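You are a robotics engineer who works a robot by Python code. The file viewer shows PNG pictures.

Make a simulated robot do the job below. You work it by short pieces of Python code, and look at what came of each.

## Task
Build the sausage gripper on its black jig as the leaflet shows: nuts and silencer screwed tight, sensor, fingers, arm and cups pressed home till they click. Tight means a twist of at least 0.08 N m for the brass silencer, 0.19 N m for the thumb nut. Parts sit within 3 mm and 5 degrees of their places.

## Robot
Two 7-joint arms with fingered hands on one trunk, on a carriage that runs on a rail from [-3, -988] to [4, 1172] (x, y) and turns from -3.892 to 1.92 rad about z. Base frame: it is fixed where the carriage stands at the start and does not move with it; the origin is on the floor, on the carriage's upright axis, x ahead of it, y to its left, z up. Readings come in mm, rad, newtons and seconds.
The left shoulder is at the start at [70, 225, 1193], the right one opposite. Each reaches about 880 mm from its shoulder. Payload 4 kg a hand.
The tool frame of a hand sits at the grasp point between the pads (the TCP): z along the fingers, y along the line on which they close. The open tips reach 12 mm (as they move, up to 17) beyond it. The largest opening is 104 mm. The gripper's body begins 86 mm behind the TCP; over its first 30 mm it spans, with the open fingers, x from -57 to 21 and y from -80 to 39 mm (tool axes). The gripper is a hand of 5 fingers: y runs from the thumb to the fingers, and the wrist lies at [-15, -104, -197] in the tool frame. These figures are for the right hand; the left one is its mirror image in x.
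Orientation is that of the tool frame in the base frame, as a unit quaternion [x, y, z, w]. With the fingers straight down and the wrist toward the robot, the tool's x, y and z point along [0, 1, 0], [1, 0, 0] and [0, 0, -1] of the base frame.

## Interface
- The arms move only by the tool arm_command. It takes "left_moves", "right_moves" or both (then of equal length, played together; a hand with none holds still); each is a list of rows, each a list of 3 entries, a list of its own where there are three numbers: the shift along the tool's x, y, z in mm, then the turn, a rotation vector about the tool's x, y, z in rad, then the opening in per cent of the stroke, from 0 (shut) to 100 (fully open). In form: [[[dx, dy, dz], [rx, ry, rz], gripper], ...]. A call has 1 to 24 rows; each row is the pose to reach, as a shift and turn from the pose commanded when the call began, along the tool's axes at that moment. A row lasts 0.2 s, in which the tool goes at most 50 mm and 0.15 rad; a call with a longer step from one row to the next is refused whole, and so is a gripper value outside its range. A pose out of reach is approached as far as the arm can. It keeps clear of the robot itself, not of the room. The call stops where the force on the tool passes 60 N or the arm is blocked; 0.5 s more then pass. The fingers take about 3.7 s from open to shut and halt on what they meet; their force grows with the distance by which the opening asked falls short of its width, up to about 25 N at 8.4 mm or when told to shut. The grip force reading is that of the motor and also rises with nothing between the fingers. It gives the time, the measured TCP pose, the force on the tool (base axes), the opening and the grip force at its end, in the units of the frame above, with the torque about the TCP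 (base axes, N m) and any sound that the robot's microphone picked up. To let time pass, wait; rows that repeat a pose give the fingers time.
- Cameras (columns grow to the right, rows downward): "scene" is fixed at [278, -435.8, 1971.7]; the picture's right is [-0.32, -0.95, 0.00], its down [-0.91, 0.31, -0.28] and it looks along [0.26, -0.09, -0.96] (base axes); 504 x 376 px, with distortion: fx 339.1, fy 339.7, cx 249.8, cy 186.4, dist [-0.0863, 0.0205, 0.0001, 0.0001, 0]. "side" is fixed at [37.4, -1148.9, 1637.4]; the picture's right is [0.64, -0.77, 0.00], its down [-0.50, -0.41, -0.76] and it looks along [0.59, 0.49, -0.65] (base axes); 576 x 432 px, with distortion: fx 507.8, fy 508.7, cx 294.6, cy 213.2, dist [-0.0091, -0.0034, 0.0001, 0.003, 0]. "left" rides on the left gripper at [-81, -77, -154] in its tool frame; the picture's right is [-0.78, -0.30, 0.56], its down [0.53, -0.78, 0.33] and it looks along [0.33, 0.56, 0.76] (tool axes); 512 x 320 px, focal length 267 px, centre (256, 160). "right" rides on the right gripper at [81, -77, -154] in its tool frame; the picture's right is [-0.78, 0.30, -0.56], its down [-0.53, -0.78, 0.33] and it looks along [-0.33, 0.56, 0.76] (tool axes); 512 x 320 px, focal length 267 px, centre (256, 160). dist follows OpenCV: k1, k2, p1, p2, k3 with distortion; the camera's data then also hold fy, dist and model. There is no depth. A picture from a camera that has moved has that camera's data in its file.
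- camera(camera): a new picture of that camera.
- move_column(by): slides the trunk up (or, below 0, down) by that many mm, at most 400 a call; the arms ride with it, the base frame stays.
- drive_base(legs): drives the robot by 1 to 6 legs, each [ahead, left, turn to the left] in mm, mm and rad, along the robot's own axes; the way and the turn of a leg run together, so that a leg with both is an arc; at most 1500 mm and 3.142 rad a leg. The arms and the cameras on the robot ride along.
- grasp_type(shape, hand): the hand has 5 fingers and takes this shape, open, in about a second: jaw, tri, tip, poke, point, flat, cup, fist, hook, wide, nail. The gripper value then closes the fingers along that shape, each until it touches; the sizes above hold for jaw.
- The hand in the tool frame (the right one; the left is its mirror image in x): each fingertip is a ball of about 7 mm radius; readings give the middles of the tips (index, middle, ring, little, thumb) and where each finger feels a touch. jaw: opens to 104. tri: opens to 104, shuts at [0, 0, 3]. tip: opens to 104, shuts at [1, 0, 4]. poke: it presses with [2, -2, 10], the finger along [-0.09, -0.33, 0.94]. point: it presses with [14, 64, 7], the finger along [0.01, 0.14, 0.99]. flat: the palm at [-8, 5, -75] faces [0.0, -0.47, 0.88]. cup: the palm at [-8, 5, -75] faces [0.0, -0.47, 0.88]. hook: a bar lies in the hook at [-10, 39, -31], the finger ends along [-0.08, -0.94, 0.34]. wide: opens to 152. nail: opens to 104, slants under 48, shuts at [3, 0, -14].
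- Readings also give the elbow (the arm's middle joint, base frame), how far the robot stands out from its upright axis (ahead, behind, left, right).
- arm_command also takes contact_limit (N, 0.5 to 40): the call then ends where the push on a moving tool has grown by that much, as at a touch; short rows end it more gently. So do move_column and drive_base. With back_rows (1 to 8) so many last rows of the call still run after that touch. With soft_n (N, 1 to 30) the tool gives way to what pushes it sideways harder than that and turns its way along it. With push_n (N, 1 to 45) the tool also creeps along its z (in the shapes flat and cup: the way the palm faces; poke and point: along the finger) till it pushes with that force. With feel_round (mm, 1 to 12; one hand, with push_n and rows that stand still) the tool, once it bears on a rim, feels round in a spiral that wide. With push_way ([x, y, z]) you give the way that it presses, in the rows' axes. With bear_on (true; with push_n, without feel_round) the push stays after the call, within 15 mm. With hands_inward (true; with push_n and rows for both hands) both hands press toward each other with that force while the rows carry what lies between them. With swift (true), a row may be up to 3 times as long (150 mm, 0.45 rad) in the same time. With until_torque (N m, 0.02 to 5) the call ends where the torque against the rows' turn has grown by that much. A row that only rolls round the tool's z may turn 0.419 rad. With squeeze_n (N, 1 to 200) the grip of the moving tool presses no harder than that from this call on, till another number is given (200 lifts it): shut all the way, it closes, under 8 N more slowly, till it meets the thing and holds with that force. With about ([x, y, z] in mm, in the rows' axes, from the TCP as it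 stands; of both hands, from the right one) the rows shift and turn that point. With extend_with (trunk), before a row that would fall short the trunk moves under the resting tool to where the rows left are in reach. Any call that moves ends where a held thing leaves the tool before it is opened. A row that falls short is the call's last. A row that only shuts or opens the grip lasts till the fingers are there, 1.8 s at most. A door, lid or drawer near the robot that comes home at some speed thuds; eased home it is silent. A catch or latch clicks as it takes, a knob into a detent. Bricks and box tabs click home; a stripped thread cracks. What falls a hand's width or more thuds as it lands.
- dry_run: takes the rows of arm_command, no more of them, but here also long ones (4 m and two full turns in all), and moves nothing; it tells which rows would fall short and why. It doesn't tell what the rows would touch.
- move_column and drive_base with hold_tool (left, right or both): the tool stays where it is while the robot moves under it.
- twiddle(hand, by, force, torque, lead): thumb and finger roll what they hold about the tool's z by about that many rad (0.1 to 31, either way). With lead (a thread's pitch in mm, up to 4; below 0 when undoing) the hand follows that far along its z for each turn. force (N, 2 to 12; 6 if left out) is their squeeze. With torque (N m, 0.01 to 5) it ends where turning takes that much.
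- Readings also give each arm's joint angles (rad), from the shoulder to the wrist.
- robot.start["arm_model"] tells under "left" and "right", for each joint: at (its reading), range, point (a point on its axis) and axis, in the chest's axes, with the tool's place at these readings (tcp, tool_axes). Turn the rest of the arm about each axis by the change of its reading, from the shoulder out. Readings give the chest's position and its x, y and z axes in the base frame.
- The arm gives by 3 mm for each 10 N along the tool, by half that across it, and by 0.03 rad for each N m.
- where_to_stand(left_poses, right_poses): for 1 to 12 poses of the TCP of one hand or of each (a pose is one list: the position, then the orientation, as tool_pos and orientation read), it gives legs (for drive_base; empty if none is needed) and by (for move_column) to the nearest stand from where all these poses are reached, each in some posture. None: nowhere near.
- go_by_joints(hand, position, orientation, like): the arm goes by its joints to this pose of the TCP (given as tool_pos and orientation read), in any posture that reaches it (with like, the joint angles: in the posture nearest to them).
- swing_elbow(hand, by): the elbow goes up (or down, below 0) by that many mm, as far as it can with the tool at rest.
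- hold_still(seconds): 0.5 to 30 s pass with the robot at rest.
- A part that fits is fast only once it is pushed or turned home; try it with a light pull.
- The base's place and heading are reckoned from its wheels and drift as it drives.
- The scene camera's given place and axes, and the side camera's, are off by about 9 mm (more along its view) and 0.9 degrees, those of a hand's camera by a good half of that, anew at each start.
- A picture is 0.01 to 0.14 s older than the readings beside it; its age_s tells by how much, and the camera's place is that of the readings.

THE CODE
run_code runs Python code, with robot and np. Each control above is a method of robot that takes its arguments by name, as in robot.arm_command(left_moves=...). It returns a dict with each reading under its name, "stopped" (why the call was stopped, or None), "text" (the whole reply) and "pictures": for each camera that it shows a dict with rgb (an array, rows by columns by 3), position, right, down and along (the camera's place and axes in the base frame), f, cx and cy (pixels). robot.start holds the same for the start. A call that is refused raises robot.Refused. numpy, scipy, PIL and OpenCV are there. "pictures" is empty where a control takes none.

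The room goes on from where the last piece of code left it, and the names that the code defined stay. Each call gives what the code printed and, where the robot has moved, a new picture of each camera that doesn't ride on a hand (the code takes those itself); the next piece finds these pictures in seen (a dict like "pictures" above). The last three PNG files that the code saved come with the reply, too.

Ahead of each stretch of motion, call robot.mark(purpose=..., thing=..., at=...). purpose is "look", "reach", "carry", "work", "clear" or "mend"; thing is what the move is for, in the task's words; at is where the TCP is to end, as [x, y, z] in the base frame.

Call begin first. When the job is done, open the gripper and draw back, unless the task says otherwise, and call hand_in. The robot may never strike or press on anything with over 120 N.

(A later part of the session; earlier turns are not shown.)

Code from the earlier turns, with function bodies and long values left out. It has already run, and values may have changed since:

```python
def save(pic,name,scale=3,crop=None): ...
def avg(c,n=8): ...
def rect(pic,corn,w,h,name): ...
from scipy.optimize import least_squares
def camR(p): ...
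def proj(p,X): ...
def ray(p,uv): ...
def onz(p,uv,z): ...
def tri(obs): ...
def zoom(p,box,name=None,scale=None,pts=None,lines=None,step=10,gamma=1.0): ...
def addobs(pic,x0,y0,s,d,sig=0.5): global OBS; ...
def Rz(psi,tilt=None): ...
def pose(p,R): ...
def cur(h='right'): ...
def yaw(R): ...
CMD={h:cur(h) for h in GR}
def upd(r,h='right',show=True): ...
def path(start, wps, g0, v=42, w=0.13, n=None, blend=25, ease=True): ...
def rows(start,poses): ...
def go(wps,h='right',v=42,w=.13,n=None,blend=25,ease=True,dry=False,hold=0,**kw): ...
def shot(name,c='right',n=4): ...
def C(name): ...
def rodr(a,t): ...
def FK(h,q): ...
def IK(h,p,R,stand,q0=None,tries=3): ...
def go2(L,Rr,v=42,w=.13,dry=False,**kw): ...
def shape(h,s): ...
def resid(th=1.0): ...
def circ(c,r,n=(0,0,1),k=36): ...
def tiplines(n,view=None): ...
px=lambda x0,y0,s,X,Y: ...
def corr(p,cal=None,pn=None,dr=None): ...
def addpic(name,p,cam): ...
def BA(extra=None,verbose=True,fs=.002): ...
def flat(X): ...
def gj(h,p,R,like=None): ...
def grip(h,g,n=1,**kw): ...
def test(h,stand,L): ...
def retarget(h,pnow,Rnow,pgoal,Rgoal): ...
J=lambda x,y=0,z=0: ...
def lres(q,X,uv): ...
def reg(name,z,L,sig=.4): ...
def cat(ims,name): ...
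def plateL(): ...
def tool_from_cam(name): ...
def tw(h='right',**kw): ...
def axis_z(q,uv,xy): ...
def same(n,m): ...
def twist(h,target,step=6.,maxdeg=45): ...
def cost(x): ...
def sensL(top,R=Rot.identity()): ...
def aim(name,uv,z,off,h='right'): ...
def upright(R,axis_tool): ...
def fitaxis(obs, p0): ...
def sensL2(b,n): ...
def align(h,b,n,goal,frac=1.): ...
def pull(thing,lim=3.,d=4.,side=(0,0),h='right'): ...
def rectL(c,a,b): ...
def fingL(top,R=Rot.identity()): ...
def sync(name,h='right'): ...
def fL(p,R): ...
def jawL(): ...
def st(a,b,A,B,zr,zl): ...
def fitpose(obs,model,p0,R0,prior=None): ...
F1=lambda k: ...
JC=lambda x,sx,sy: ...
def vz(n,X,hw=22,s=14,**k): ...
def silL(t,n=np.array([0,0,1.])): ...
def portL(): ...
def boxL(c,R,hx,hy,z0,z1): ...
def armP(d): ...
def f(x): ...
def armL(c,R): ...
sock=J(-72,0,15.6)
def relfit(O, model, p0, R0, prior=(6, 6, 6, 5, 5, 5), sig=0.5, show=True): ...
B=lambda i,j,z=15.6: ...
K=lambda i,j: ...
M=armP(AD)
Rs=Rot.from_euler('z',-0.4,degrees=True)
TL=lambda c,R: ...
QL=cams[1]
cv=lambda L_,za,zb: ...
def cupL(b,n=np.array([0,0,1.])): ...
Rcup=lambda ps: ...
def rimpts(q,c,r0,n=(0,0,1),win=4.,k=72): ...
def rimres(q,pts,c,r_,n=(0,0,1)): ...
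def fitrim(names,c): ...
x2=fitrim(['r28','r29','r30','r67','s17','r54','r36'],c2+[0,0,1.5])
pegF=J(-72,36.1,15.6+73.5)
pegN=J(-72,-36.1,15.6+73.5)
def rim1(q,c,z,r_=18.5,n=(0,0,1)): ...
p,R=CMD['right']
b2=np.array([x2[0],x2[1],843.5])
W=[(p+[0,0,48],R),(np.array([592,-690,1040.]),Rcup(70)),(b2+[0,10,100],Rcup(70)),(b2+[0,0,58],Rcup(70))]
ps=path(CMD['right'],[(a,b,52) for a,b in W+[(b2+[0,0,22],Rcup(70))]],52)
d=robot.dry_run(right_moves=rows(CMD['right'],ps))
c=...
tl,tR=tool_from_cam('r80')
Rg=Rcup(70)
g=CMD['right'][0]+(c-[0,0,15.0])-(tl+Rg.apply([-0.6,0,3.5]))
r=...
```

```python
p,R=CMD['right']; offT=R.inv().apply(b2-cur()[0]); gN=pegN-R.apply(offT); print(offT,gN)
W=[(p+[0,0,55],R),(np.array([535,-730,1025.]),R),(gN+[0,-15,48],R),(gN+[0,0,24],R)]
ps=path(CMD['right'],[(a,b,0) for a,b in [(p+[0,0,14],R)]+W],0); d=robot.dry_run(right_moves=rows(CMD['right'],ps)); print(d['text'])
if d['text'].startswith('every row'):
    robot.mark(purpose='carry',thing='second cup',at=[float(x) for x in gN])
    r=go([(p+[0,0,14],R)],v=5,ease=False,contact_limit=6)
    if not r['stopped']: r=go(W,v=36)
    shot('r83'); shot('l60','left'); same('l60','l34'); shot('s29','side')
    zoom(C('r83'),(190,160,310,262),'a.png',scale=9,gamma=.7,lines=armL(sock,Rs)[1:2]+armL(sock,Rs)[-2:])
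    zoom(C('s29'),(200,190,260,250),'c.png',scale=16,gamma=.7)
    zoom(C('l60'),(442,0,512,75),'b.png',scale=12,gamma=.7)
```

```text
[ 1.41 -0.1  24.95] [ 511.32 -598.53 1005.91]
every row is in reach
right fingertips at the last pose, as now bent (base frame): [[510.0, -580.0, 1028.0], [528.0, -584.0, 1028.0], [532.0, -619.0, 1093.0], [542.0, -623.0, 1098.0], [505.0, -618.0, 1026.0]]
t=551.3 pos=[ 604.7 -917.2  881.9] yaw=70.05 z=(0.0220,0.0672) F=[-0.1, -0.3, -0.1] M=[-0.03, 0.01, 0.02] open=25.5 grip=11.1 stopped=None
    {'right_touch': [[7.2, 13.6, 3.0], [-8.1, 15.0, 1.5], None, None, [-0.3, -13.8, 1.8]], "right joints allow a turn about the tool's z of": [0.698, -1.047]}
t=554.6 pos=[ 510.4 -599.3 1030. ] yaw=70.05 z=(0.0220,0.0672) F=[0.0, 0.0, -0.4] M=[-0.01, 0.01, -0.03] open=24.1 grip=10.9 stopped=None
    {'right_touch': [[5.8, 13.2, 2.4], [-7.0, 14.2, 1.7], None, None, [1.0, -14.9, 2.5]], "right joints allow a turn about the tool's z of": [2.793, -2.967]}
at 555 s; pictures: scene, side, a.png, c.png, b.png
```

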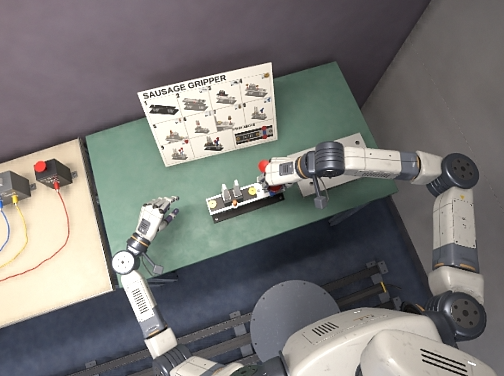

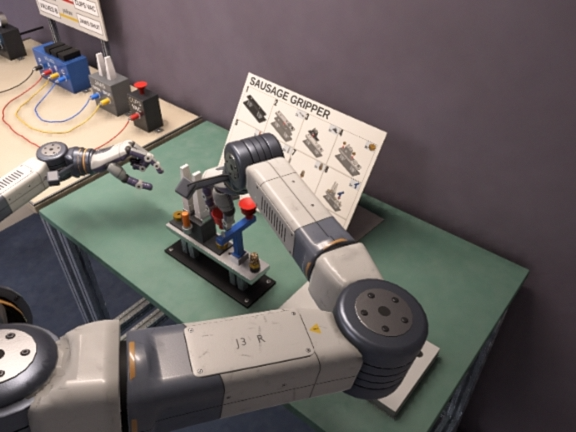

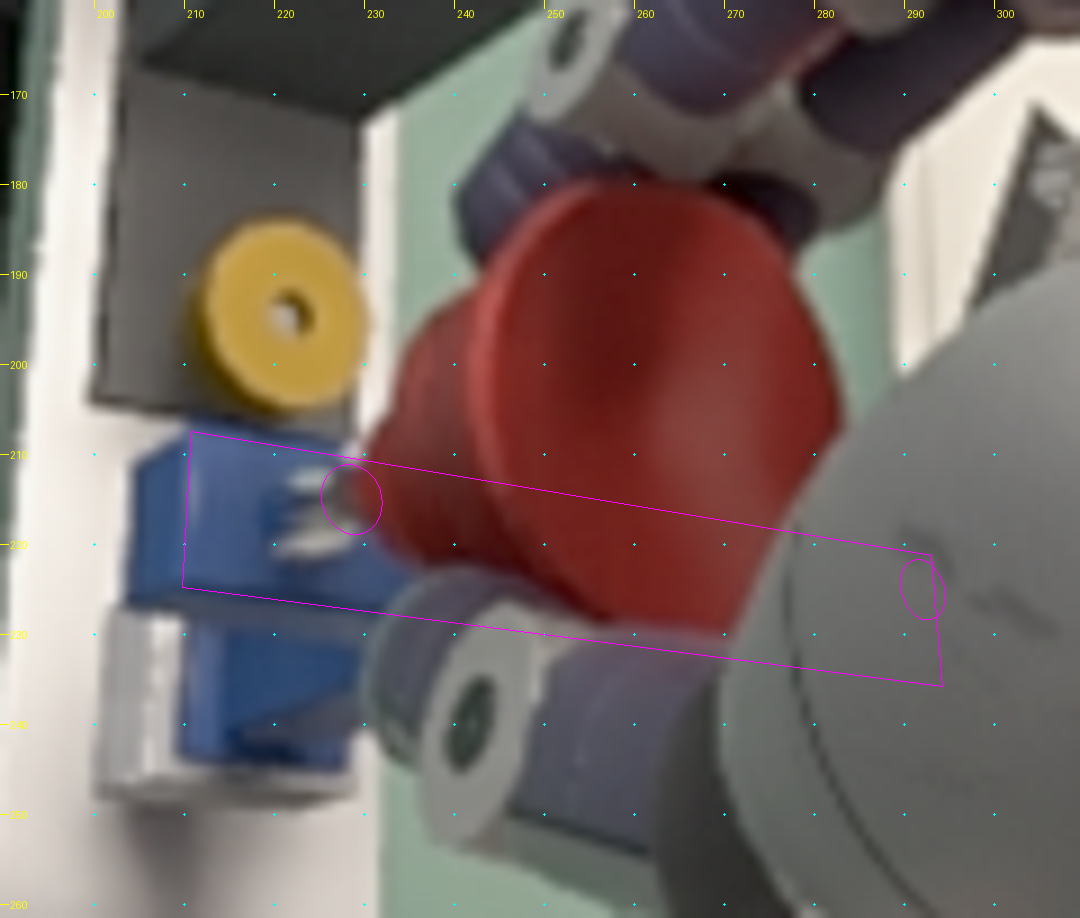

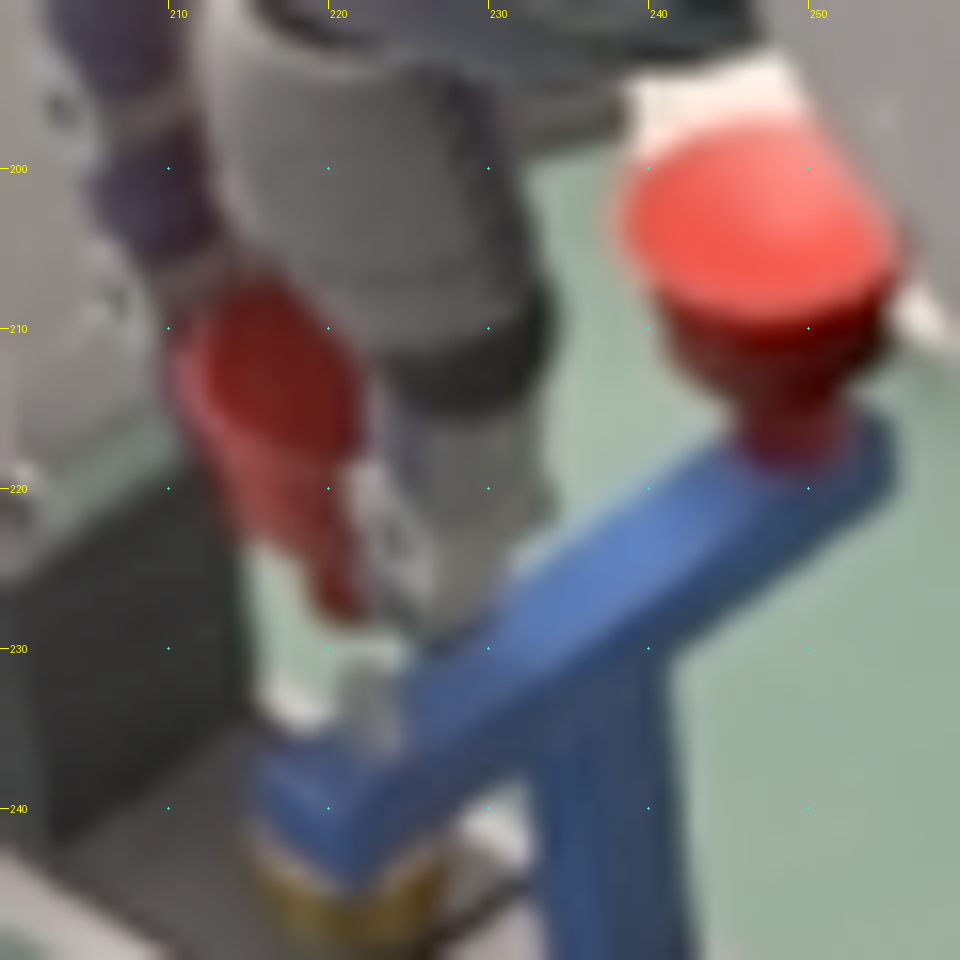

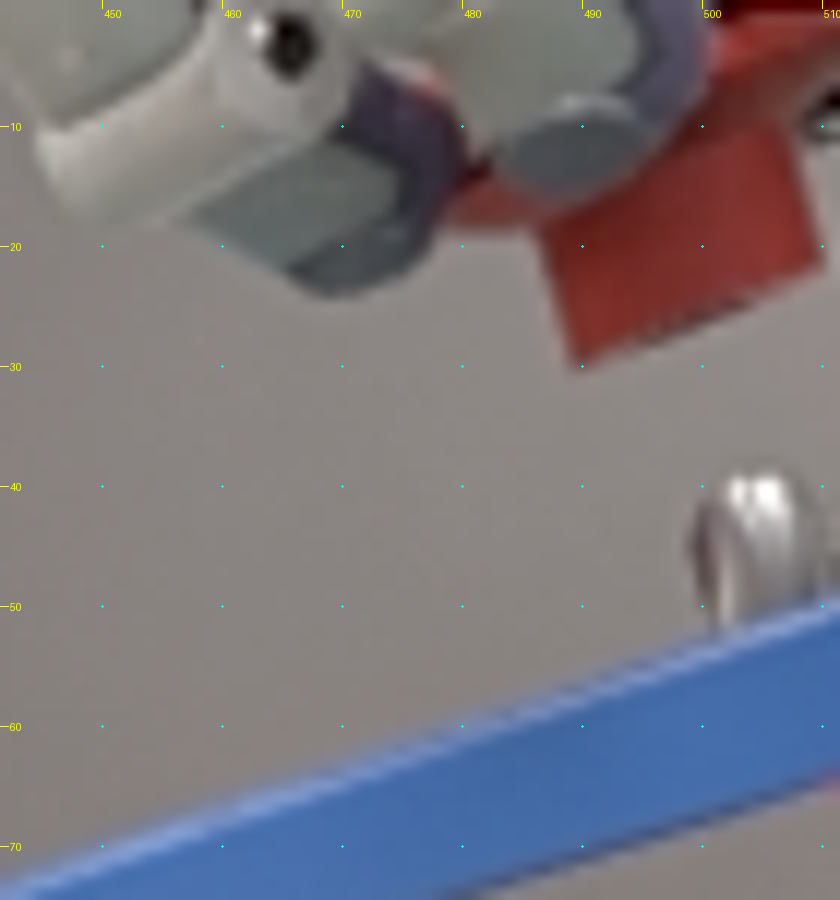

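```python
def cupfit(O,b0,peg):
    def f(x):
        n=np.array([x[3]/57.3,x[4]/57.3,1]); n/=np.linalg.norm(n); b=b0+x[:3]; res=[]
        for i,(q,z,pk,ob) in enumerate(O):
            d=x[7+3*i:10+3*i]
            for X,v in pk: res.append(lres(q,np.array(X)+d,px(*z,*v))/.4)
            for kind,L_ in ob.items():
                P=np.array([px(*z,*v) for v in L_])
                if kind=='rim': res.append(rimres(q,P,b+d+x[5]*n,18.5,n)/.6)
                if kind=='neck': res.append(rimres(q,P,b+d,x[6],n)/.6)
                if kind=='ends':
                    E=proj(q,circ(b+d,x[6],n,720)); res.append((E[[E[:,0].argmin(),E[:,0].argmax()]]-P).ravel()/.4)
        return np.concatenate(res+[x[3:5]/6,[(x[5]-35.5)/1,(x[6]-8)/.5],x[7:]/1.0])
    s=least_squares(f,np.r_[np.zeros(5),35.5,8,np.zeros(3*len(O))],diff_step=None); cov=np.linalg.inv(s.jac.T@s.jac)
    print(s.x[:7],'sd',np.sqrt(np.diag(cov))[:5],s.x[7:],'rms',np.sqrt(np.mean(s.fun**2))); n=np.array([s.x[3]/57.3,s.x[4]/57.3,1]); return b0+s.x[:3],n/np.linalg.norm(n)
pt=pegN+[0,0,10.7]; AP=lambda k:sock+Rs.apply(M[k])
O=[(C('r83'),(190,160,9),[(pt,(350,497)),(AP('tNp'),(194,420)),(AP('bNm'),(124,605))],dict(rim=[(467,370),(485,260),(530,205),(620,176),(720,195),(795,265),(835,370),(843,420),(480,470),(520,565),(570,612)],neck=[(353,485),(362,447),(365,530),(400,563)])),
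(QL,(442,0,12),[(pt,(745,484))],dict(ends=[(574,374),(829,263)])),
(C('s29'),(200,190,16),[(pt,(366,680))],dict(rim=[(172,375),(215,440),(300,472),(240,277)],neck=[(303,585),(345,627)]))]
b,n=cupfit(O,pegN+[0,0,24],pegN)
```

```text
[ 0.35 -2.13  0.75 -1.38 -3.83 35.96  7.94] sd [0.29 0.49 0.39 0.59 0.75] [-0.29  0.49  0.17 -0.03 -0.05  1.14 -0.03  1.1   1.05] rms 0.7774243141200146
at 555 s; pictures: none, as the robot has not moved
```

```python
g,Rg=align('right',b,n,pegN+[0,0,13],frac=.75); print(g-CMD['right'][0])
r=go([(g,Rg)],n=4)
shot('r84'); shot('l61','left'); same('l61','l34'); shot('s30','side')
CP=[(0,8),(17,13.5),(26,14.5),(35.8,18.5)]
zoom(C('r84'),(190,160,310,262),'a.png',scale=9,gamma=.7,lines=armL(sock,Rs)[1:2]+cupL(pegN+[0,0,13])[::3])
zoom(C('s30'),(200,190,260,250),'c.png',scale=16,gamma=.7,lines=armL(sock,Rs)[1:2]+cupL(pegN+[0,0,13])[::3])
zoom(C('l61'),(442,0,512,75),'b.png',scale=12,gamma=.7)
```

```text
[  0.09   3.34 -11.8 ]
t=556.0 pos=[ 512.1 -595.6 1018.5] yaw=70.19 z=(0.0054,0.0194) F=[0.3, 0.0, -0.1] M=[-0.03, -0.01, -0.01] open=24.4 grip=11.0 stopped=None
    {'right_touch': [[6.4, 12.7, 4.0], [-7.5, 15.2, 1.9], None, None, [0.2, -14.5, 2.4]], "right joints allow a turn about the tool's z of": [2.967, -2.793]}
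at 556 s; pictures: scene, side, a.png, c.png, b.png
```

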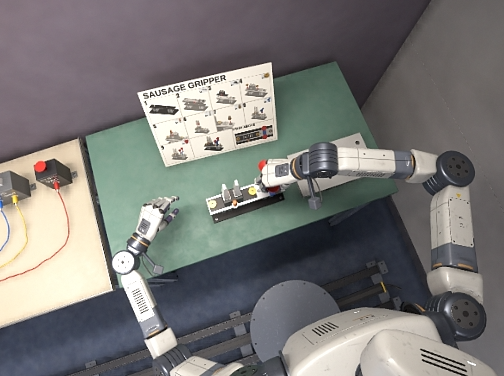

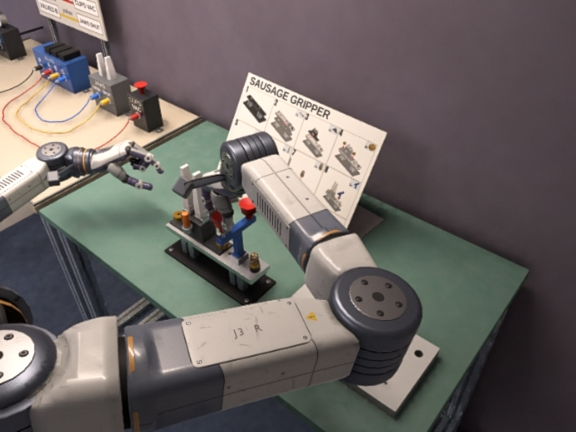

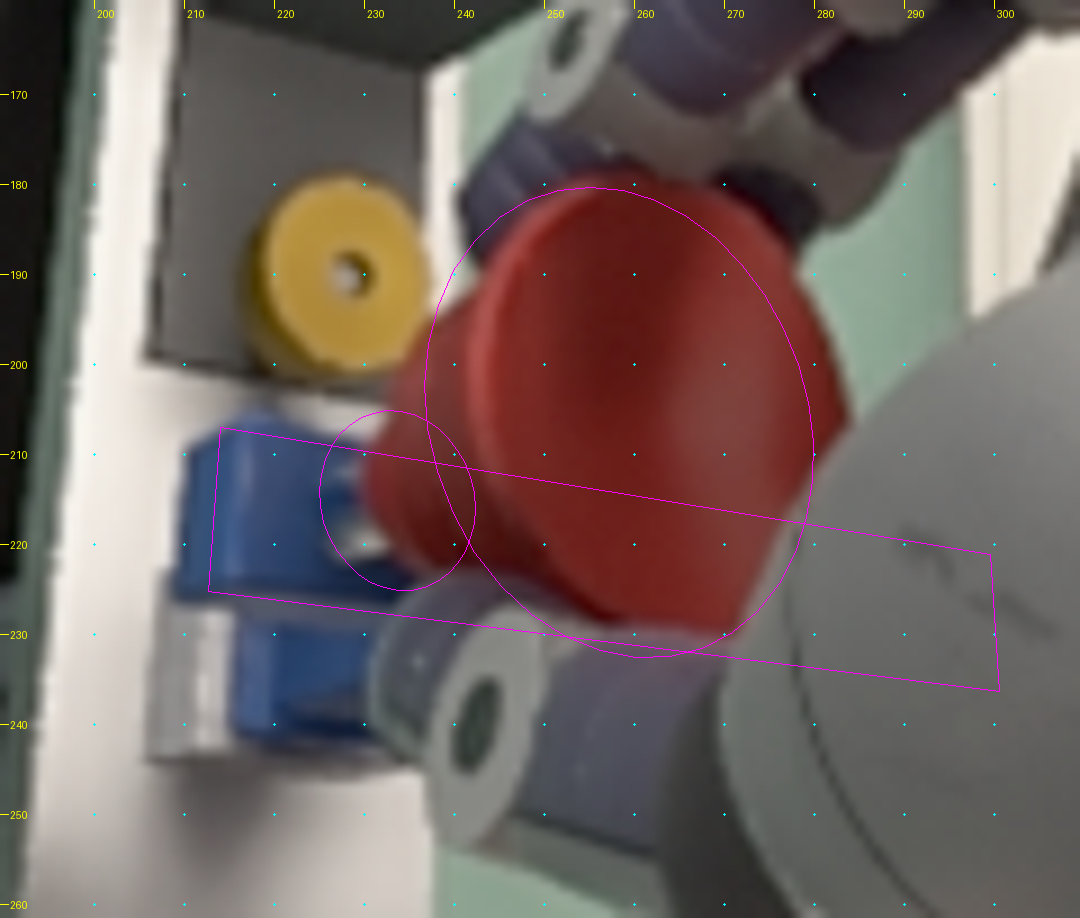

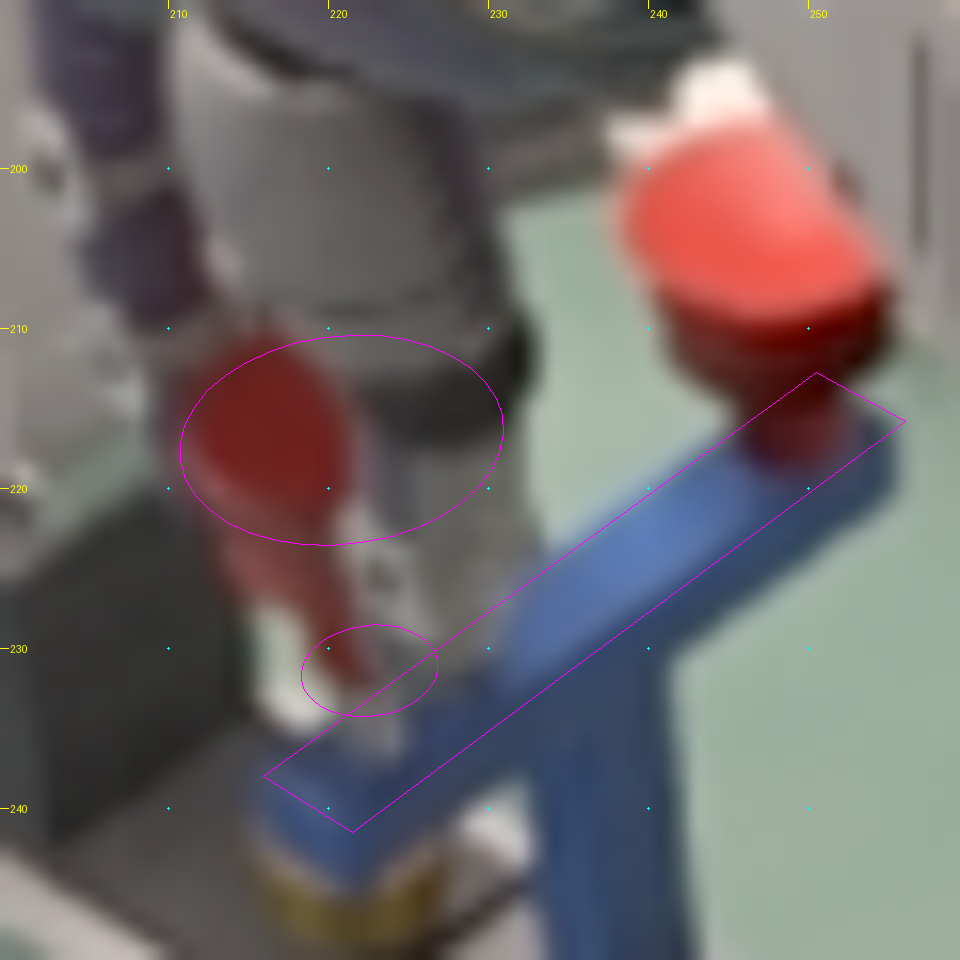

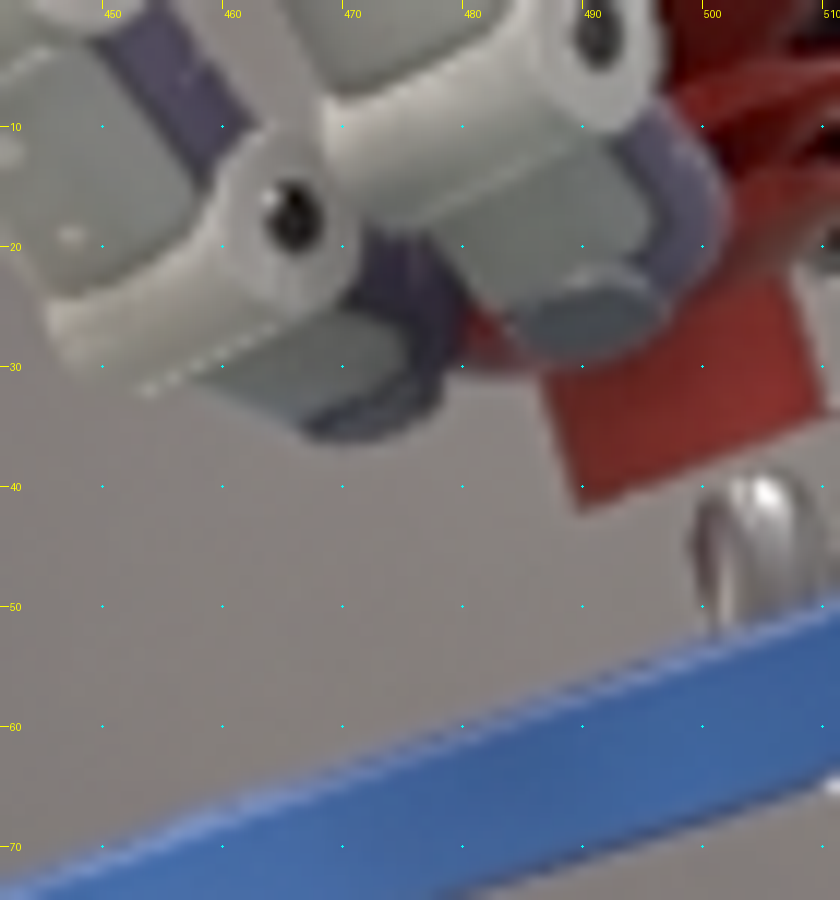

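```python
O=[(C('r84'),(190,160,9),[(AP('tNp'),(243,409)),(AP('bNm'),(171,601)),(AP('bNp'),(186,447))],dict(rim=[(467,370),(485,260),(530,203),(620,174),(720,193),(797,263),(840,370),(850,415),(480,470),(522,565),(572,612)],neck=[(361,483),(370,442),(374,533),(405,564)])),
(QL,(442,0,12),[(pt,(745,484))],dict(ends=[(578,517),(834,411)])),
(C('s30'),(200,190,16),[(pt,(366,680))],dict(rim=[(170,415),(215,500),(300,528)],neck=[(302,645),(345,688)]))]
b,n=cupfit(O,pegN+[0,0,13],pegN)
```

```text
[ 1.76  0.64  0.61 -1.47 -0.94 35.93  7.99] sd [0.29 0.47 0.39 0.59 0.74] [ 1.25  0.92  1.36 -0.04 -0.03  1.15 -0.06  0.84  0.73] rms 0.7634689150285141
at 556 s; pictures: none, as the robot has not moved
```

```python
p,R=CMD['right']; d=np.array([-1.5,-0.55,0])
robot.mark(purpose='work',thing='second cup',at=[float(x) for x in p+d+[0,0,-14]])
r=go([(p+d,R),(p+d+[0,0,-19],R)],v=1.4,ease=False,blend=.4,contact_limit=6)
shot('r85'); shot('l62','left'); same('l62','l34'); shot('s31','side')
zoom(C('r85'),(190,160,310,262),'a.png',scale=8,gamma=.7)
zoom(C('l62'),(442,0,512,100),'b.png',scale=9,gamma=.7)
```

```text
t=559.7 pos=[ 510.5 -596.9 1003.6] yaw=70.30 z=(0.0074,0.0190) F=[-1.3, 0.3, -0.3] M=[0.03, -0.06, 0.07] open=25.0 grip=10.8 stopped=stopped in row 15 (right hand): the force on the tool changed by as much as was asked; the commanded pose now lies on the row's line, as far along as the tool got
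    {'right_touch': [[5.7, 13.2, 3.3], [-6.8, 13.5, 2.2], None, None, [-0.3, -14.7, 1.7]], "right joints allow a turn about the tool's z of": [2.967, -2.967], 'heard': 'snap', 'stopped in row 15 (right hand)': "the force on the tool changed by as much as was asked; the commanded pose now lies on the row's line, as far along as the tool got"}
at 560 s; pictures: scene, side, a.png, b.png
```

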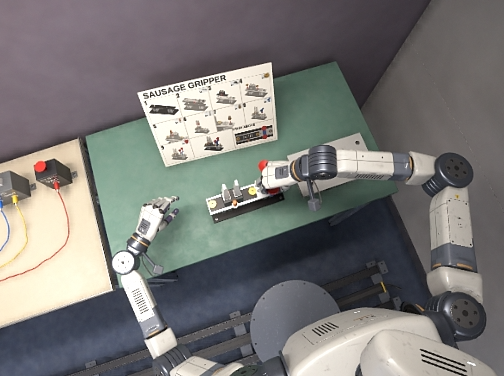

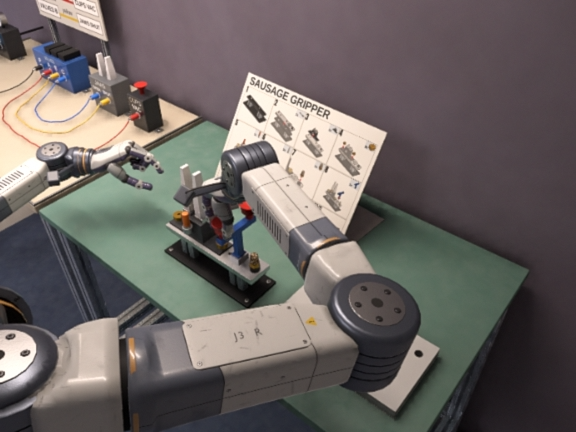

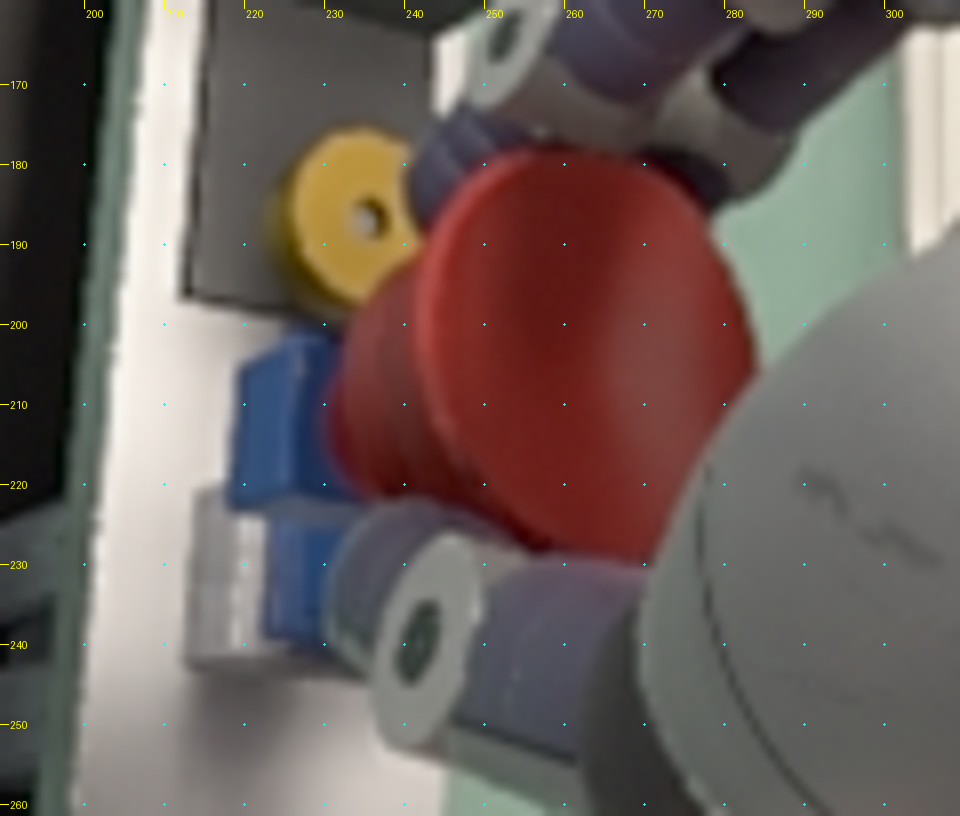

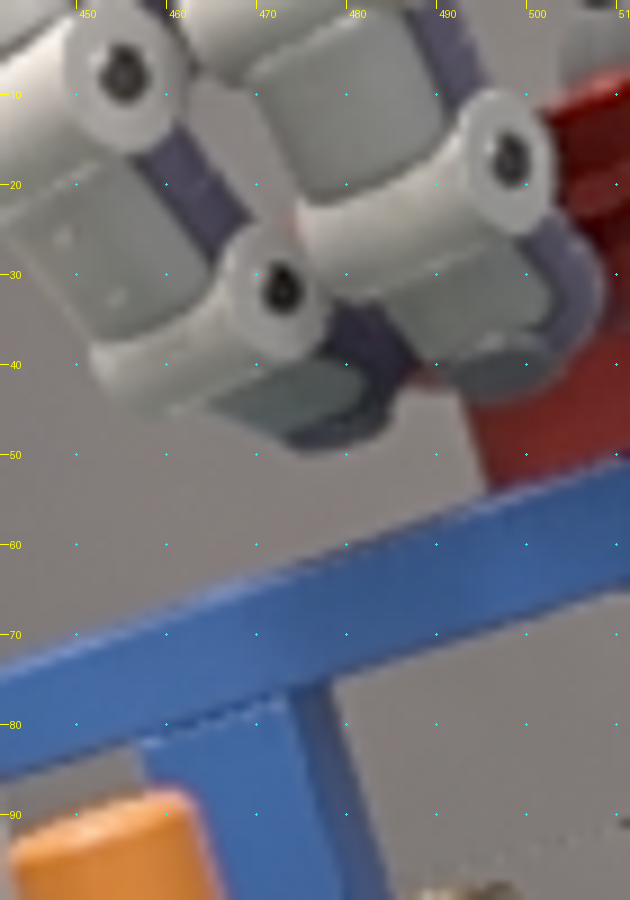

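```python
p,R=CMD['right']
r=go([(p+[-0.2,0,1.6],R)],n=3,ease=False,hold=2)
shot('r86'); shot('l63','left'); same('l63','l34')
cat([zoom(C(n),(452,15,512,100),scale=10,gamma=.7) for n in ('l62','l63')],'b.png')
```

```text
t=560.8 pos=[ 510.6 -596.9 1003.9] yaw=70.30 z=(0.0074,0.0190) F=[0.1, 0.5, -2.6] M=[0.0, -0.01, 0.06] open=24.5 grip=11.7 stopped=None
    {'left_mean force': [0.02, 0.43, -0.27], 'right_mean force': [-0.75, 0.32, -2.06], 'right_touch': [[6.4, 14.0, 3.2], [-7.8, 14.2, 1.6], None, None, [0.1, -14.7, 2.1]], "right joints allow a turn about the tool's z of": [2.967, -2.967]}
at 561 s; pictures: scene, side, b.png
```

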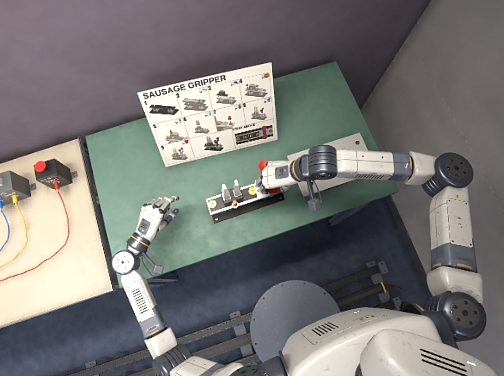

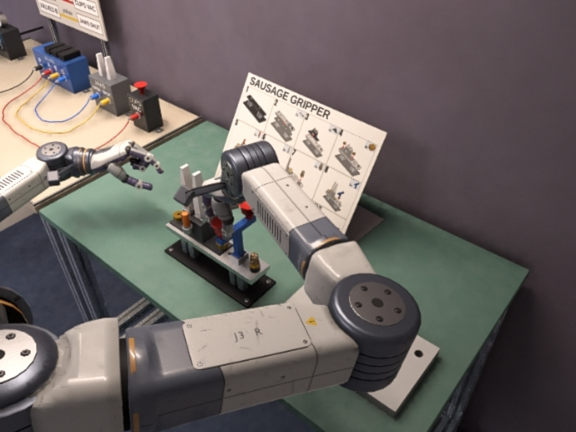

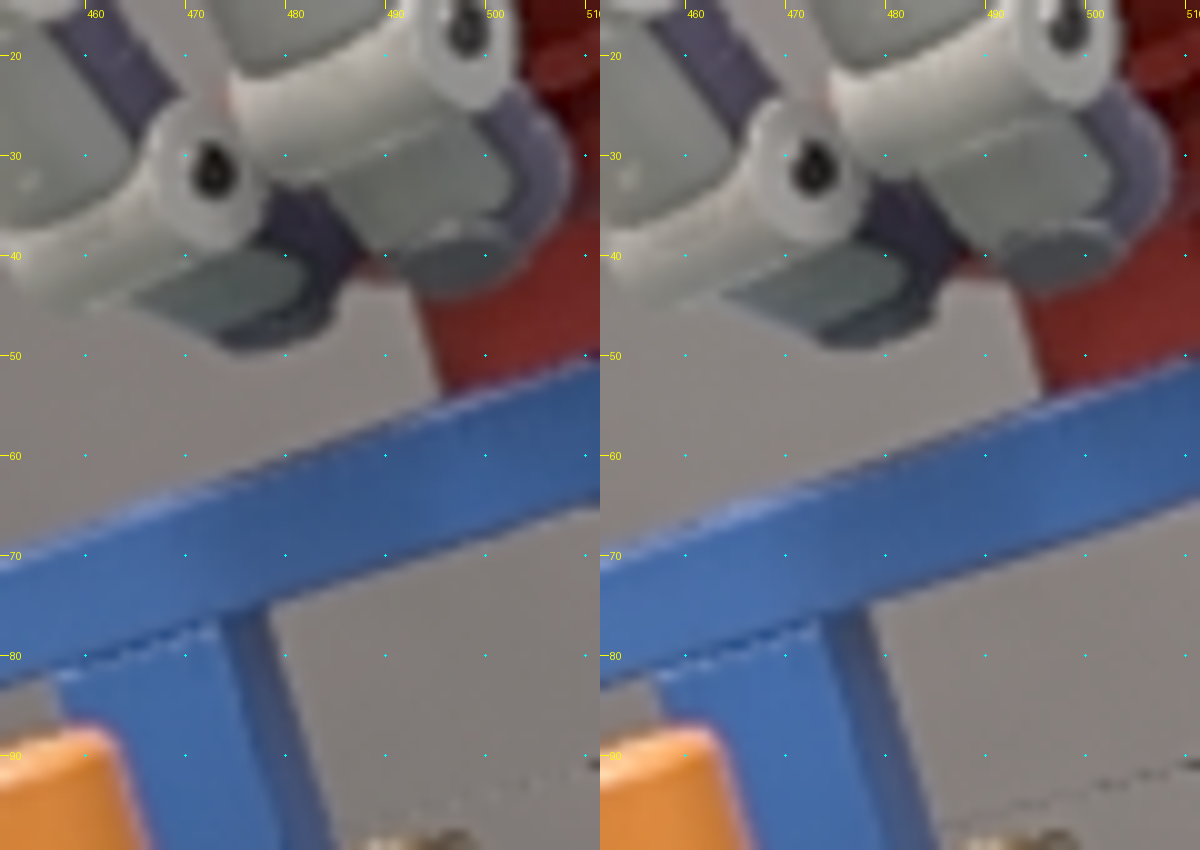

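```python
p,R=CMD['right']; e=np.array([540,-860,1070.])
robot.mark(purpose='clear',thing='second cup',at=[float(x) for x in e])
grip('right',52)
r=go([(p+[0,0,55],R),(np.array([515,-680,1070.]),R,60),(e,Rz(65),95)])
shot('r87'); shot('l64','left'); same('l64','l34'); shot('s32','side'); shot('c9','scene')
zoom(C('s32'),(150,150,370,320),'a.png',scale=6,gamma=.8,step=50)
zoom(C('l64'),(256,0,512,300),'b.png',scale=3,gamma=.8,step=50)
u,v=proj(C('r87'),J(-10,0,60)); print(u,v)
zoom(C('r87'),(max(0,u-90),max(0,v-75),u+110,v+85),'c.png',scale=6,gamma=.8,step=50)
```

```text
t=562.4 pos=[ 510.  -596.2 1005.7] yaw=70.19 z=(0.0051,0.0174) F=[0.5, 0.2, 0.3] M=[0.0, 0.0, -0.01] open=54.2 grip=0.0 stopped=None
    {'left_mean force': [0.03, 0.04, -0.02], 'right_mean force': [-0.38, 0.03, -0.78], "right joints allow a turn about the tool's z of": [2.967, -2.967]}
[[7.9, 34.3, 4.3], [-7.2, 34.1, 3.8], [-25.2, -6.2, -57.8], [-36.6, -9.0, -62.5], [0.7, -35.7, 2.9]]
t=564.9 pos=[ 538.4 -862.1 1069.4] yaw=64.82 z=(0.0035,-0.0028) F=[0.1, 0.3, 0.8] M=[0.0, 0.01, 0.03] open=95.8 grip=0.1 stopped=None
    {"right joints allow a turn about the tool's z of": [3.316, -2.443]}
202.51527655004992 8.766965438307409
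at 565 s; pictures: scene, side, a.png, b.png, c.png
```

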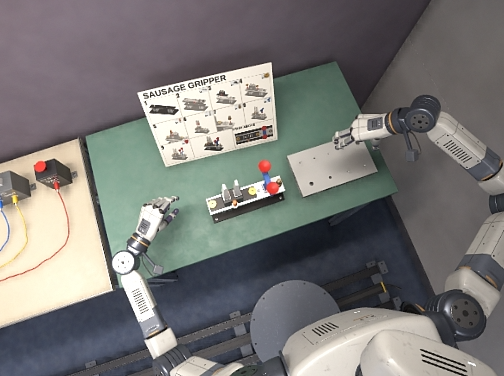

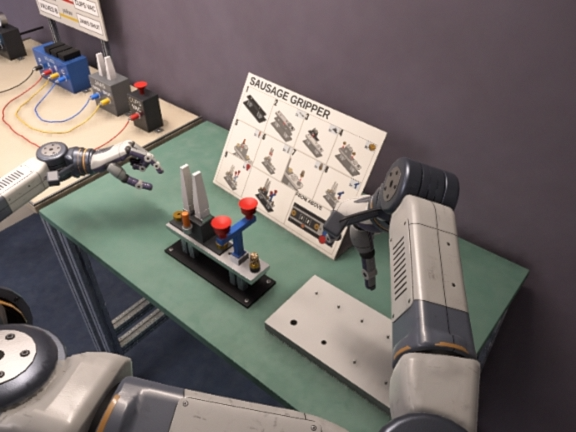

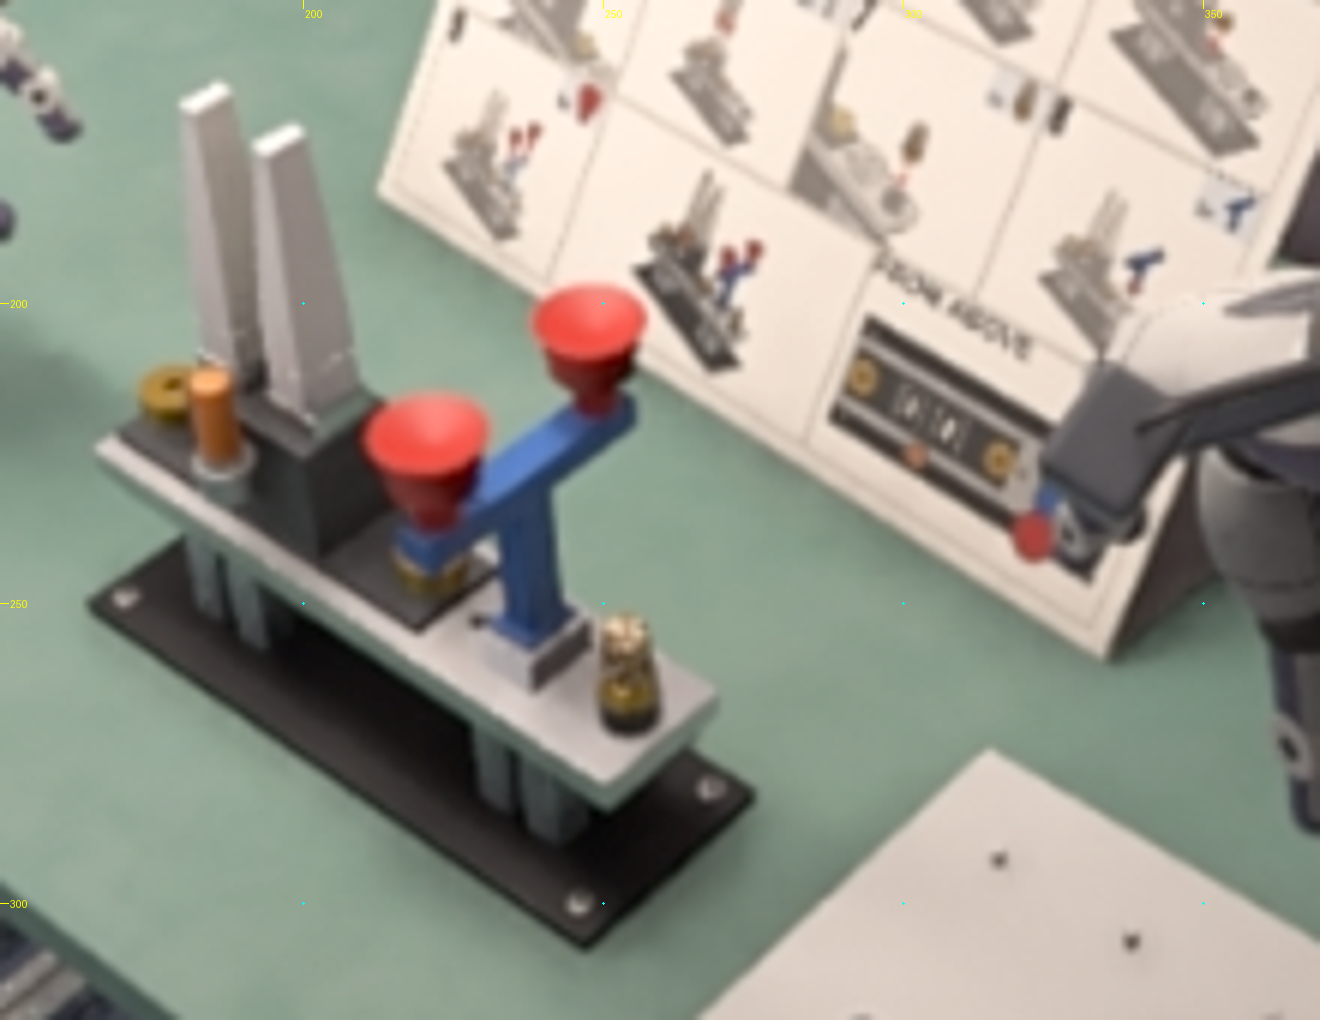

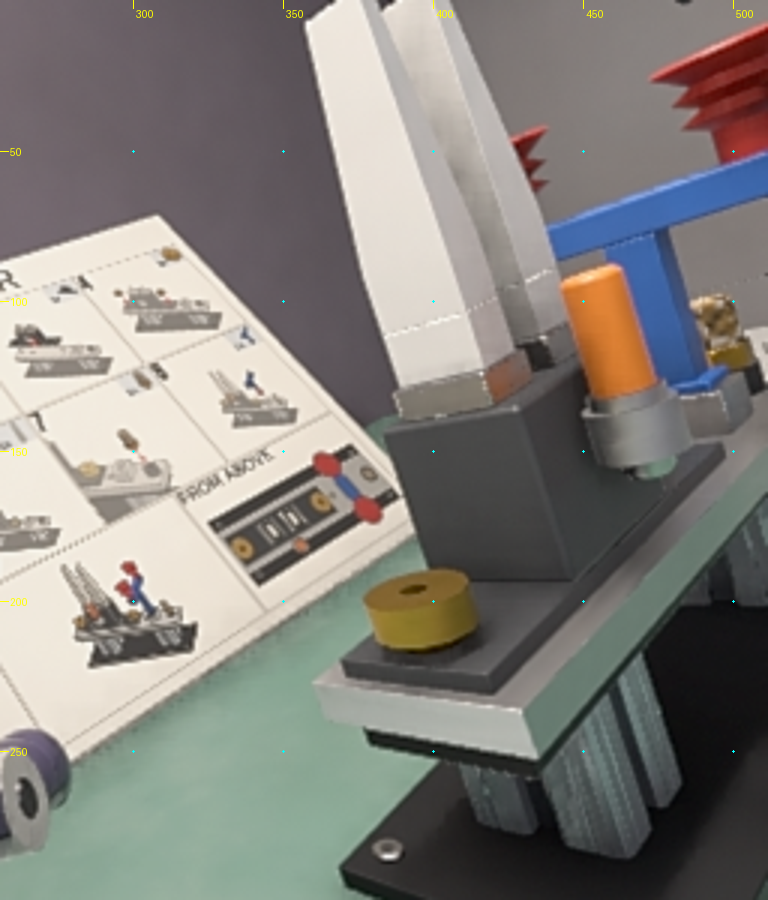

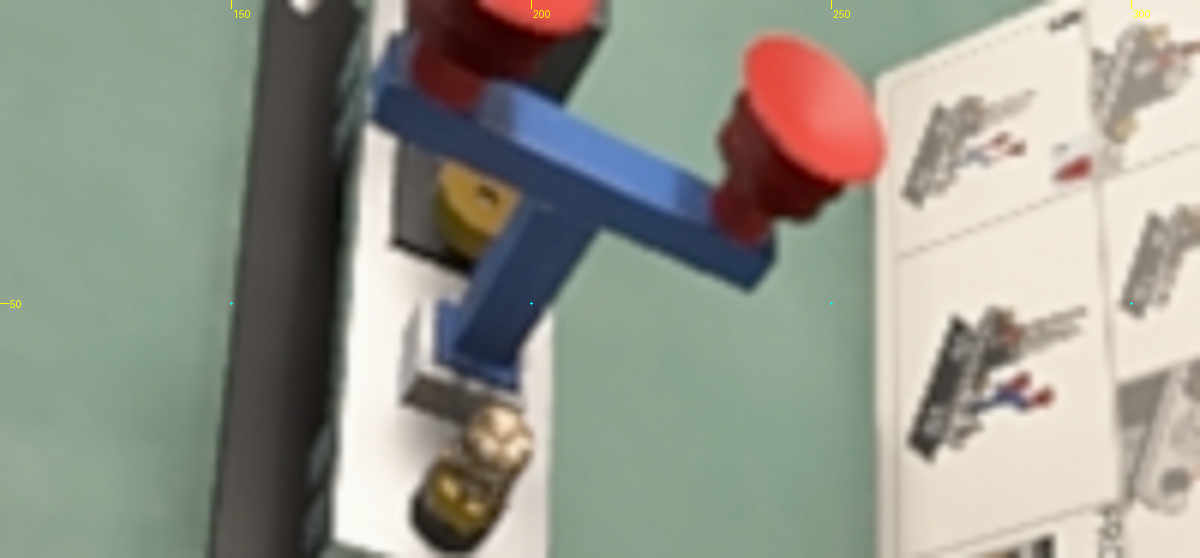

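```python
CMD['left']=cur('left'); p,R=CMD['left']; e=p+R.apply([0,0,-70])
robot.mark(purpose='clear',thing='sausage gripper',at=[float(x) for x in e])
r=go([(e,R,90)],'left')
shot('l65','left'); shot('s33','side'); shot('c10','scene')
cat([zoom(C(n),(160,160,285,312),scale=5,gamma=.8,step=50,lines=plateL()[:1]) for n in ('s18','s33')],'a.png')
cat([zoom(C(n),(0,30,420,270),scale=2,step=500) for n in ('scene0','c10')],'b.png')
zoom(C('l65'),(256,0,512,280),'c.png',scale=4,gamma=.8,step=50)
```

```text
t=567.0 pos=[ 545.1 -253.9  989. ] yaw=-31.89 z=(0.4085,-0.6939) F=[0.5, 0.1, 0.0] M=[-0.01, -0.01, 0.03] open=95.7 grip=0.0 stopped=None
    {"left joints allow a turn about the tool's z of": [2.094, -0.873]}
at 567 s; pictures: scene, side, a.png, b.png, c.png
```

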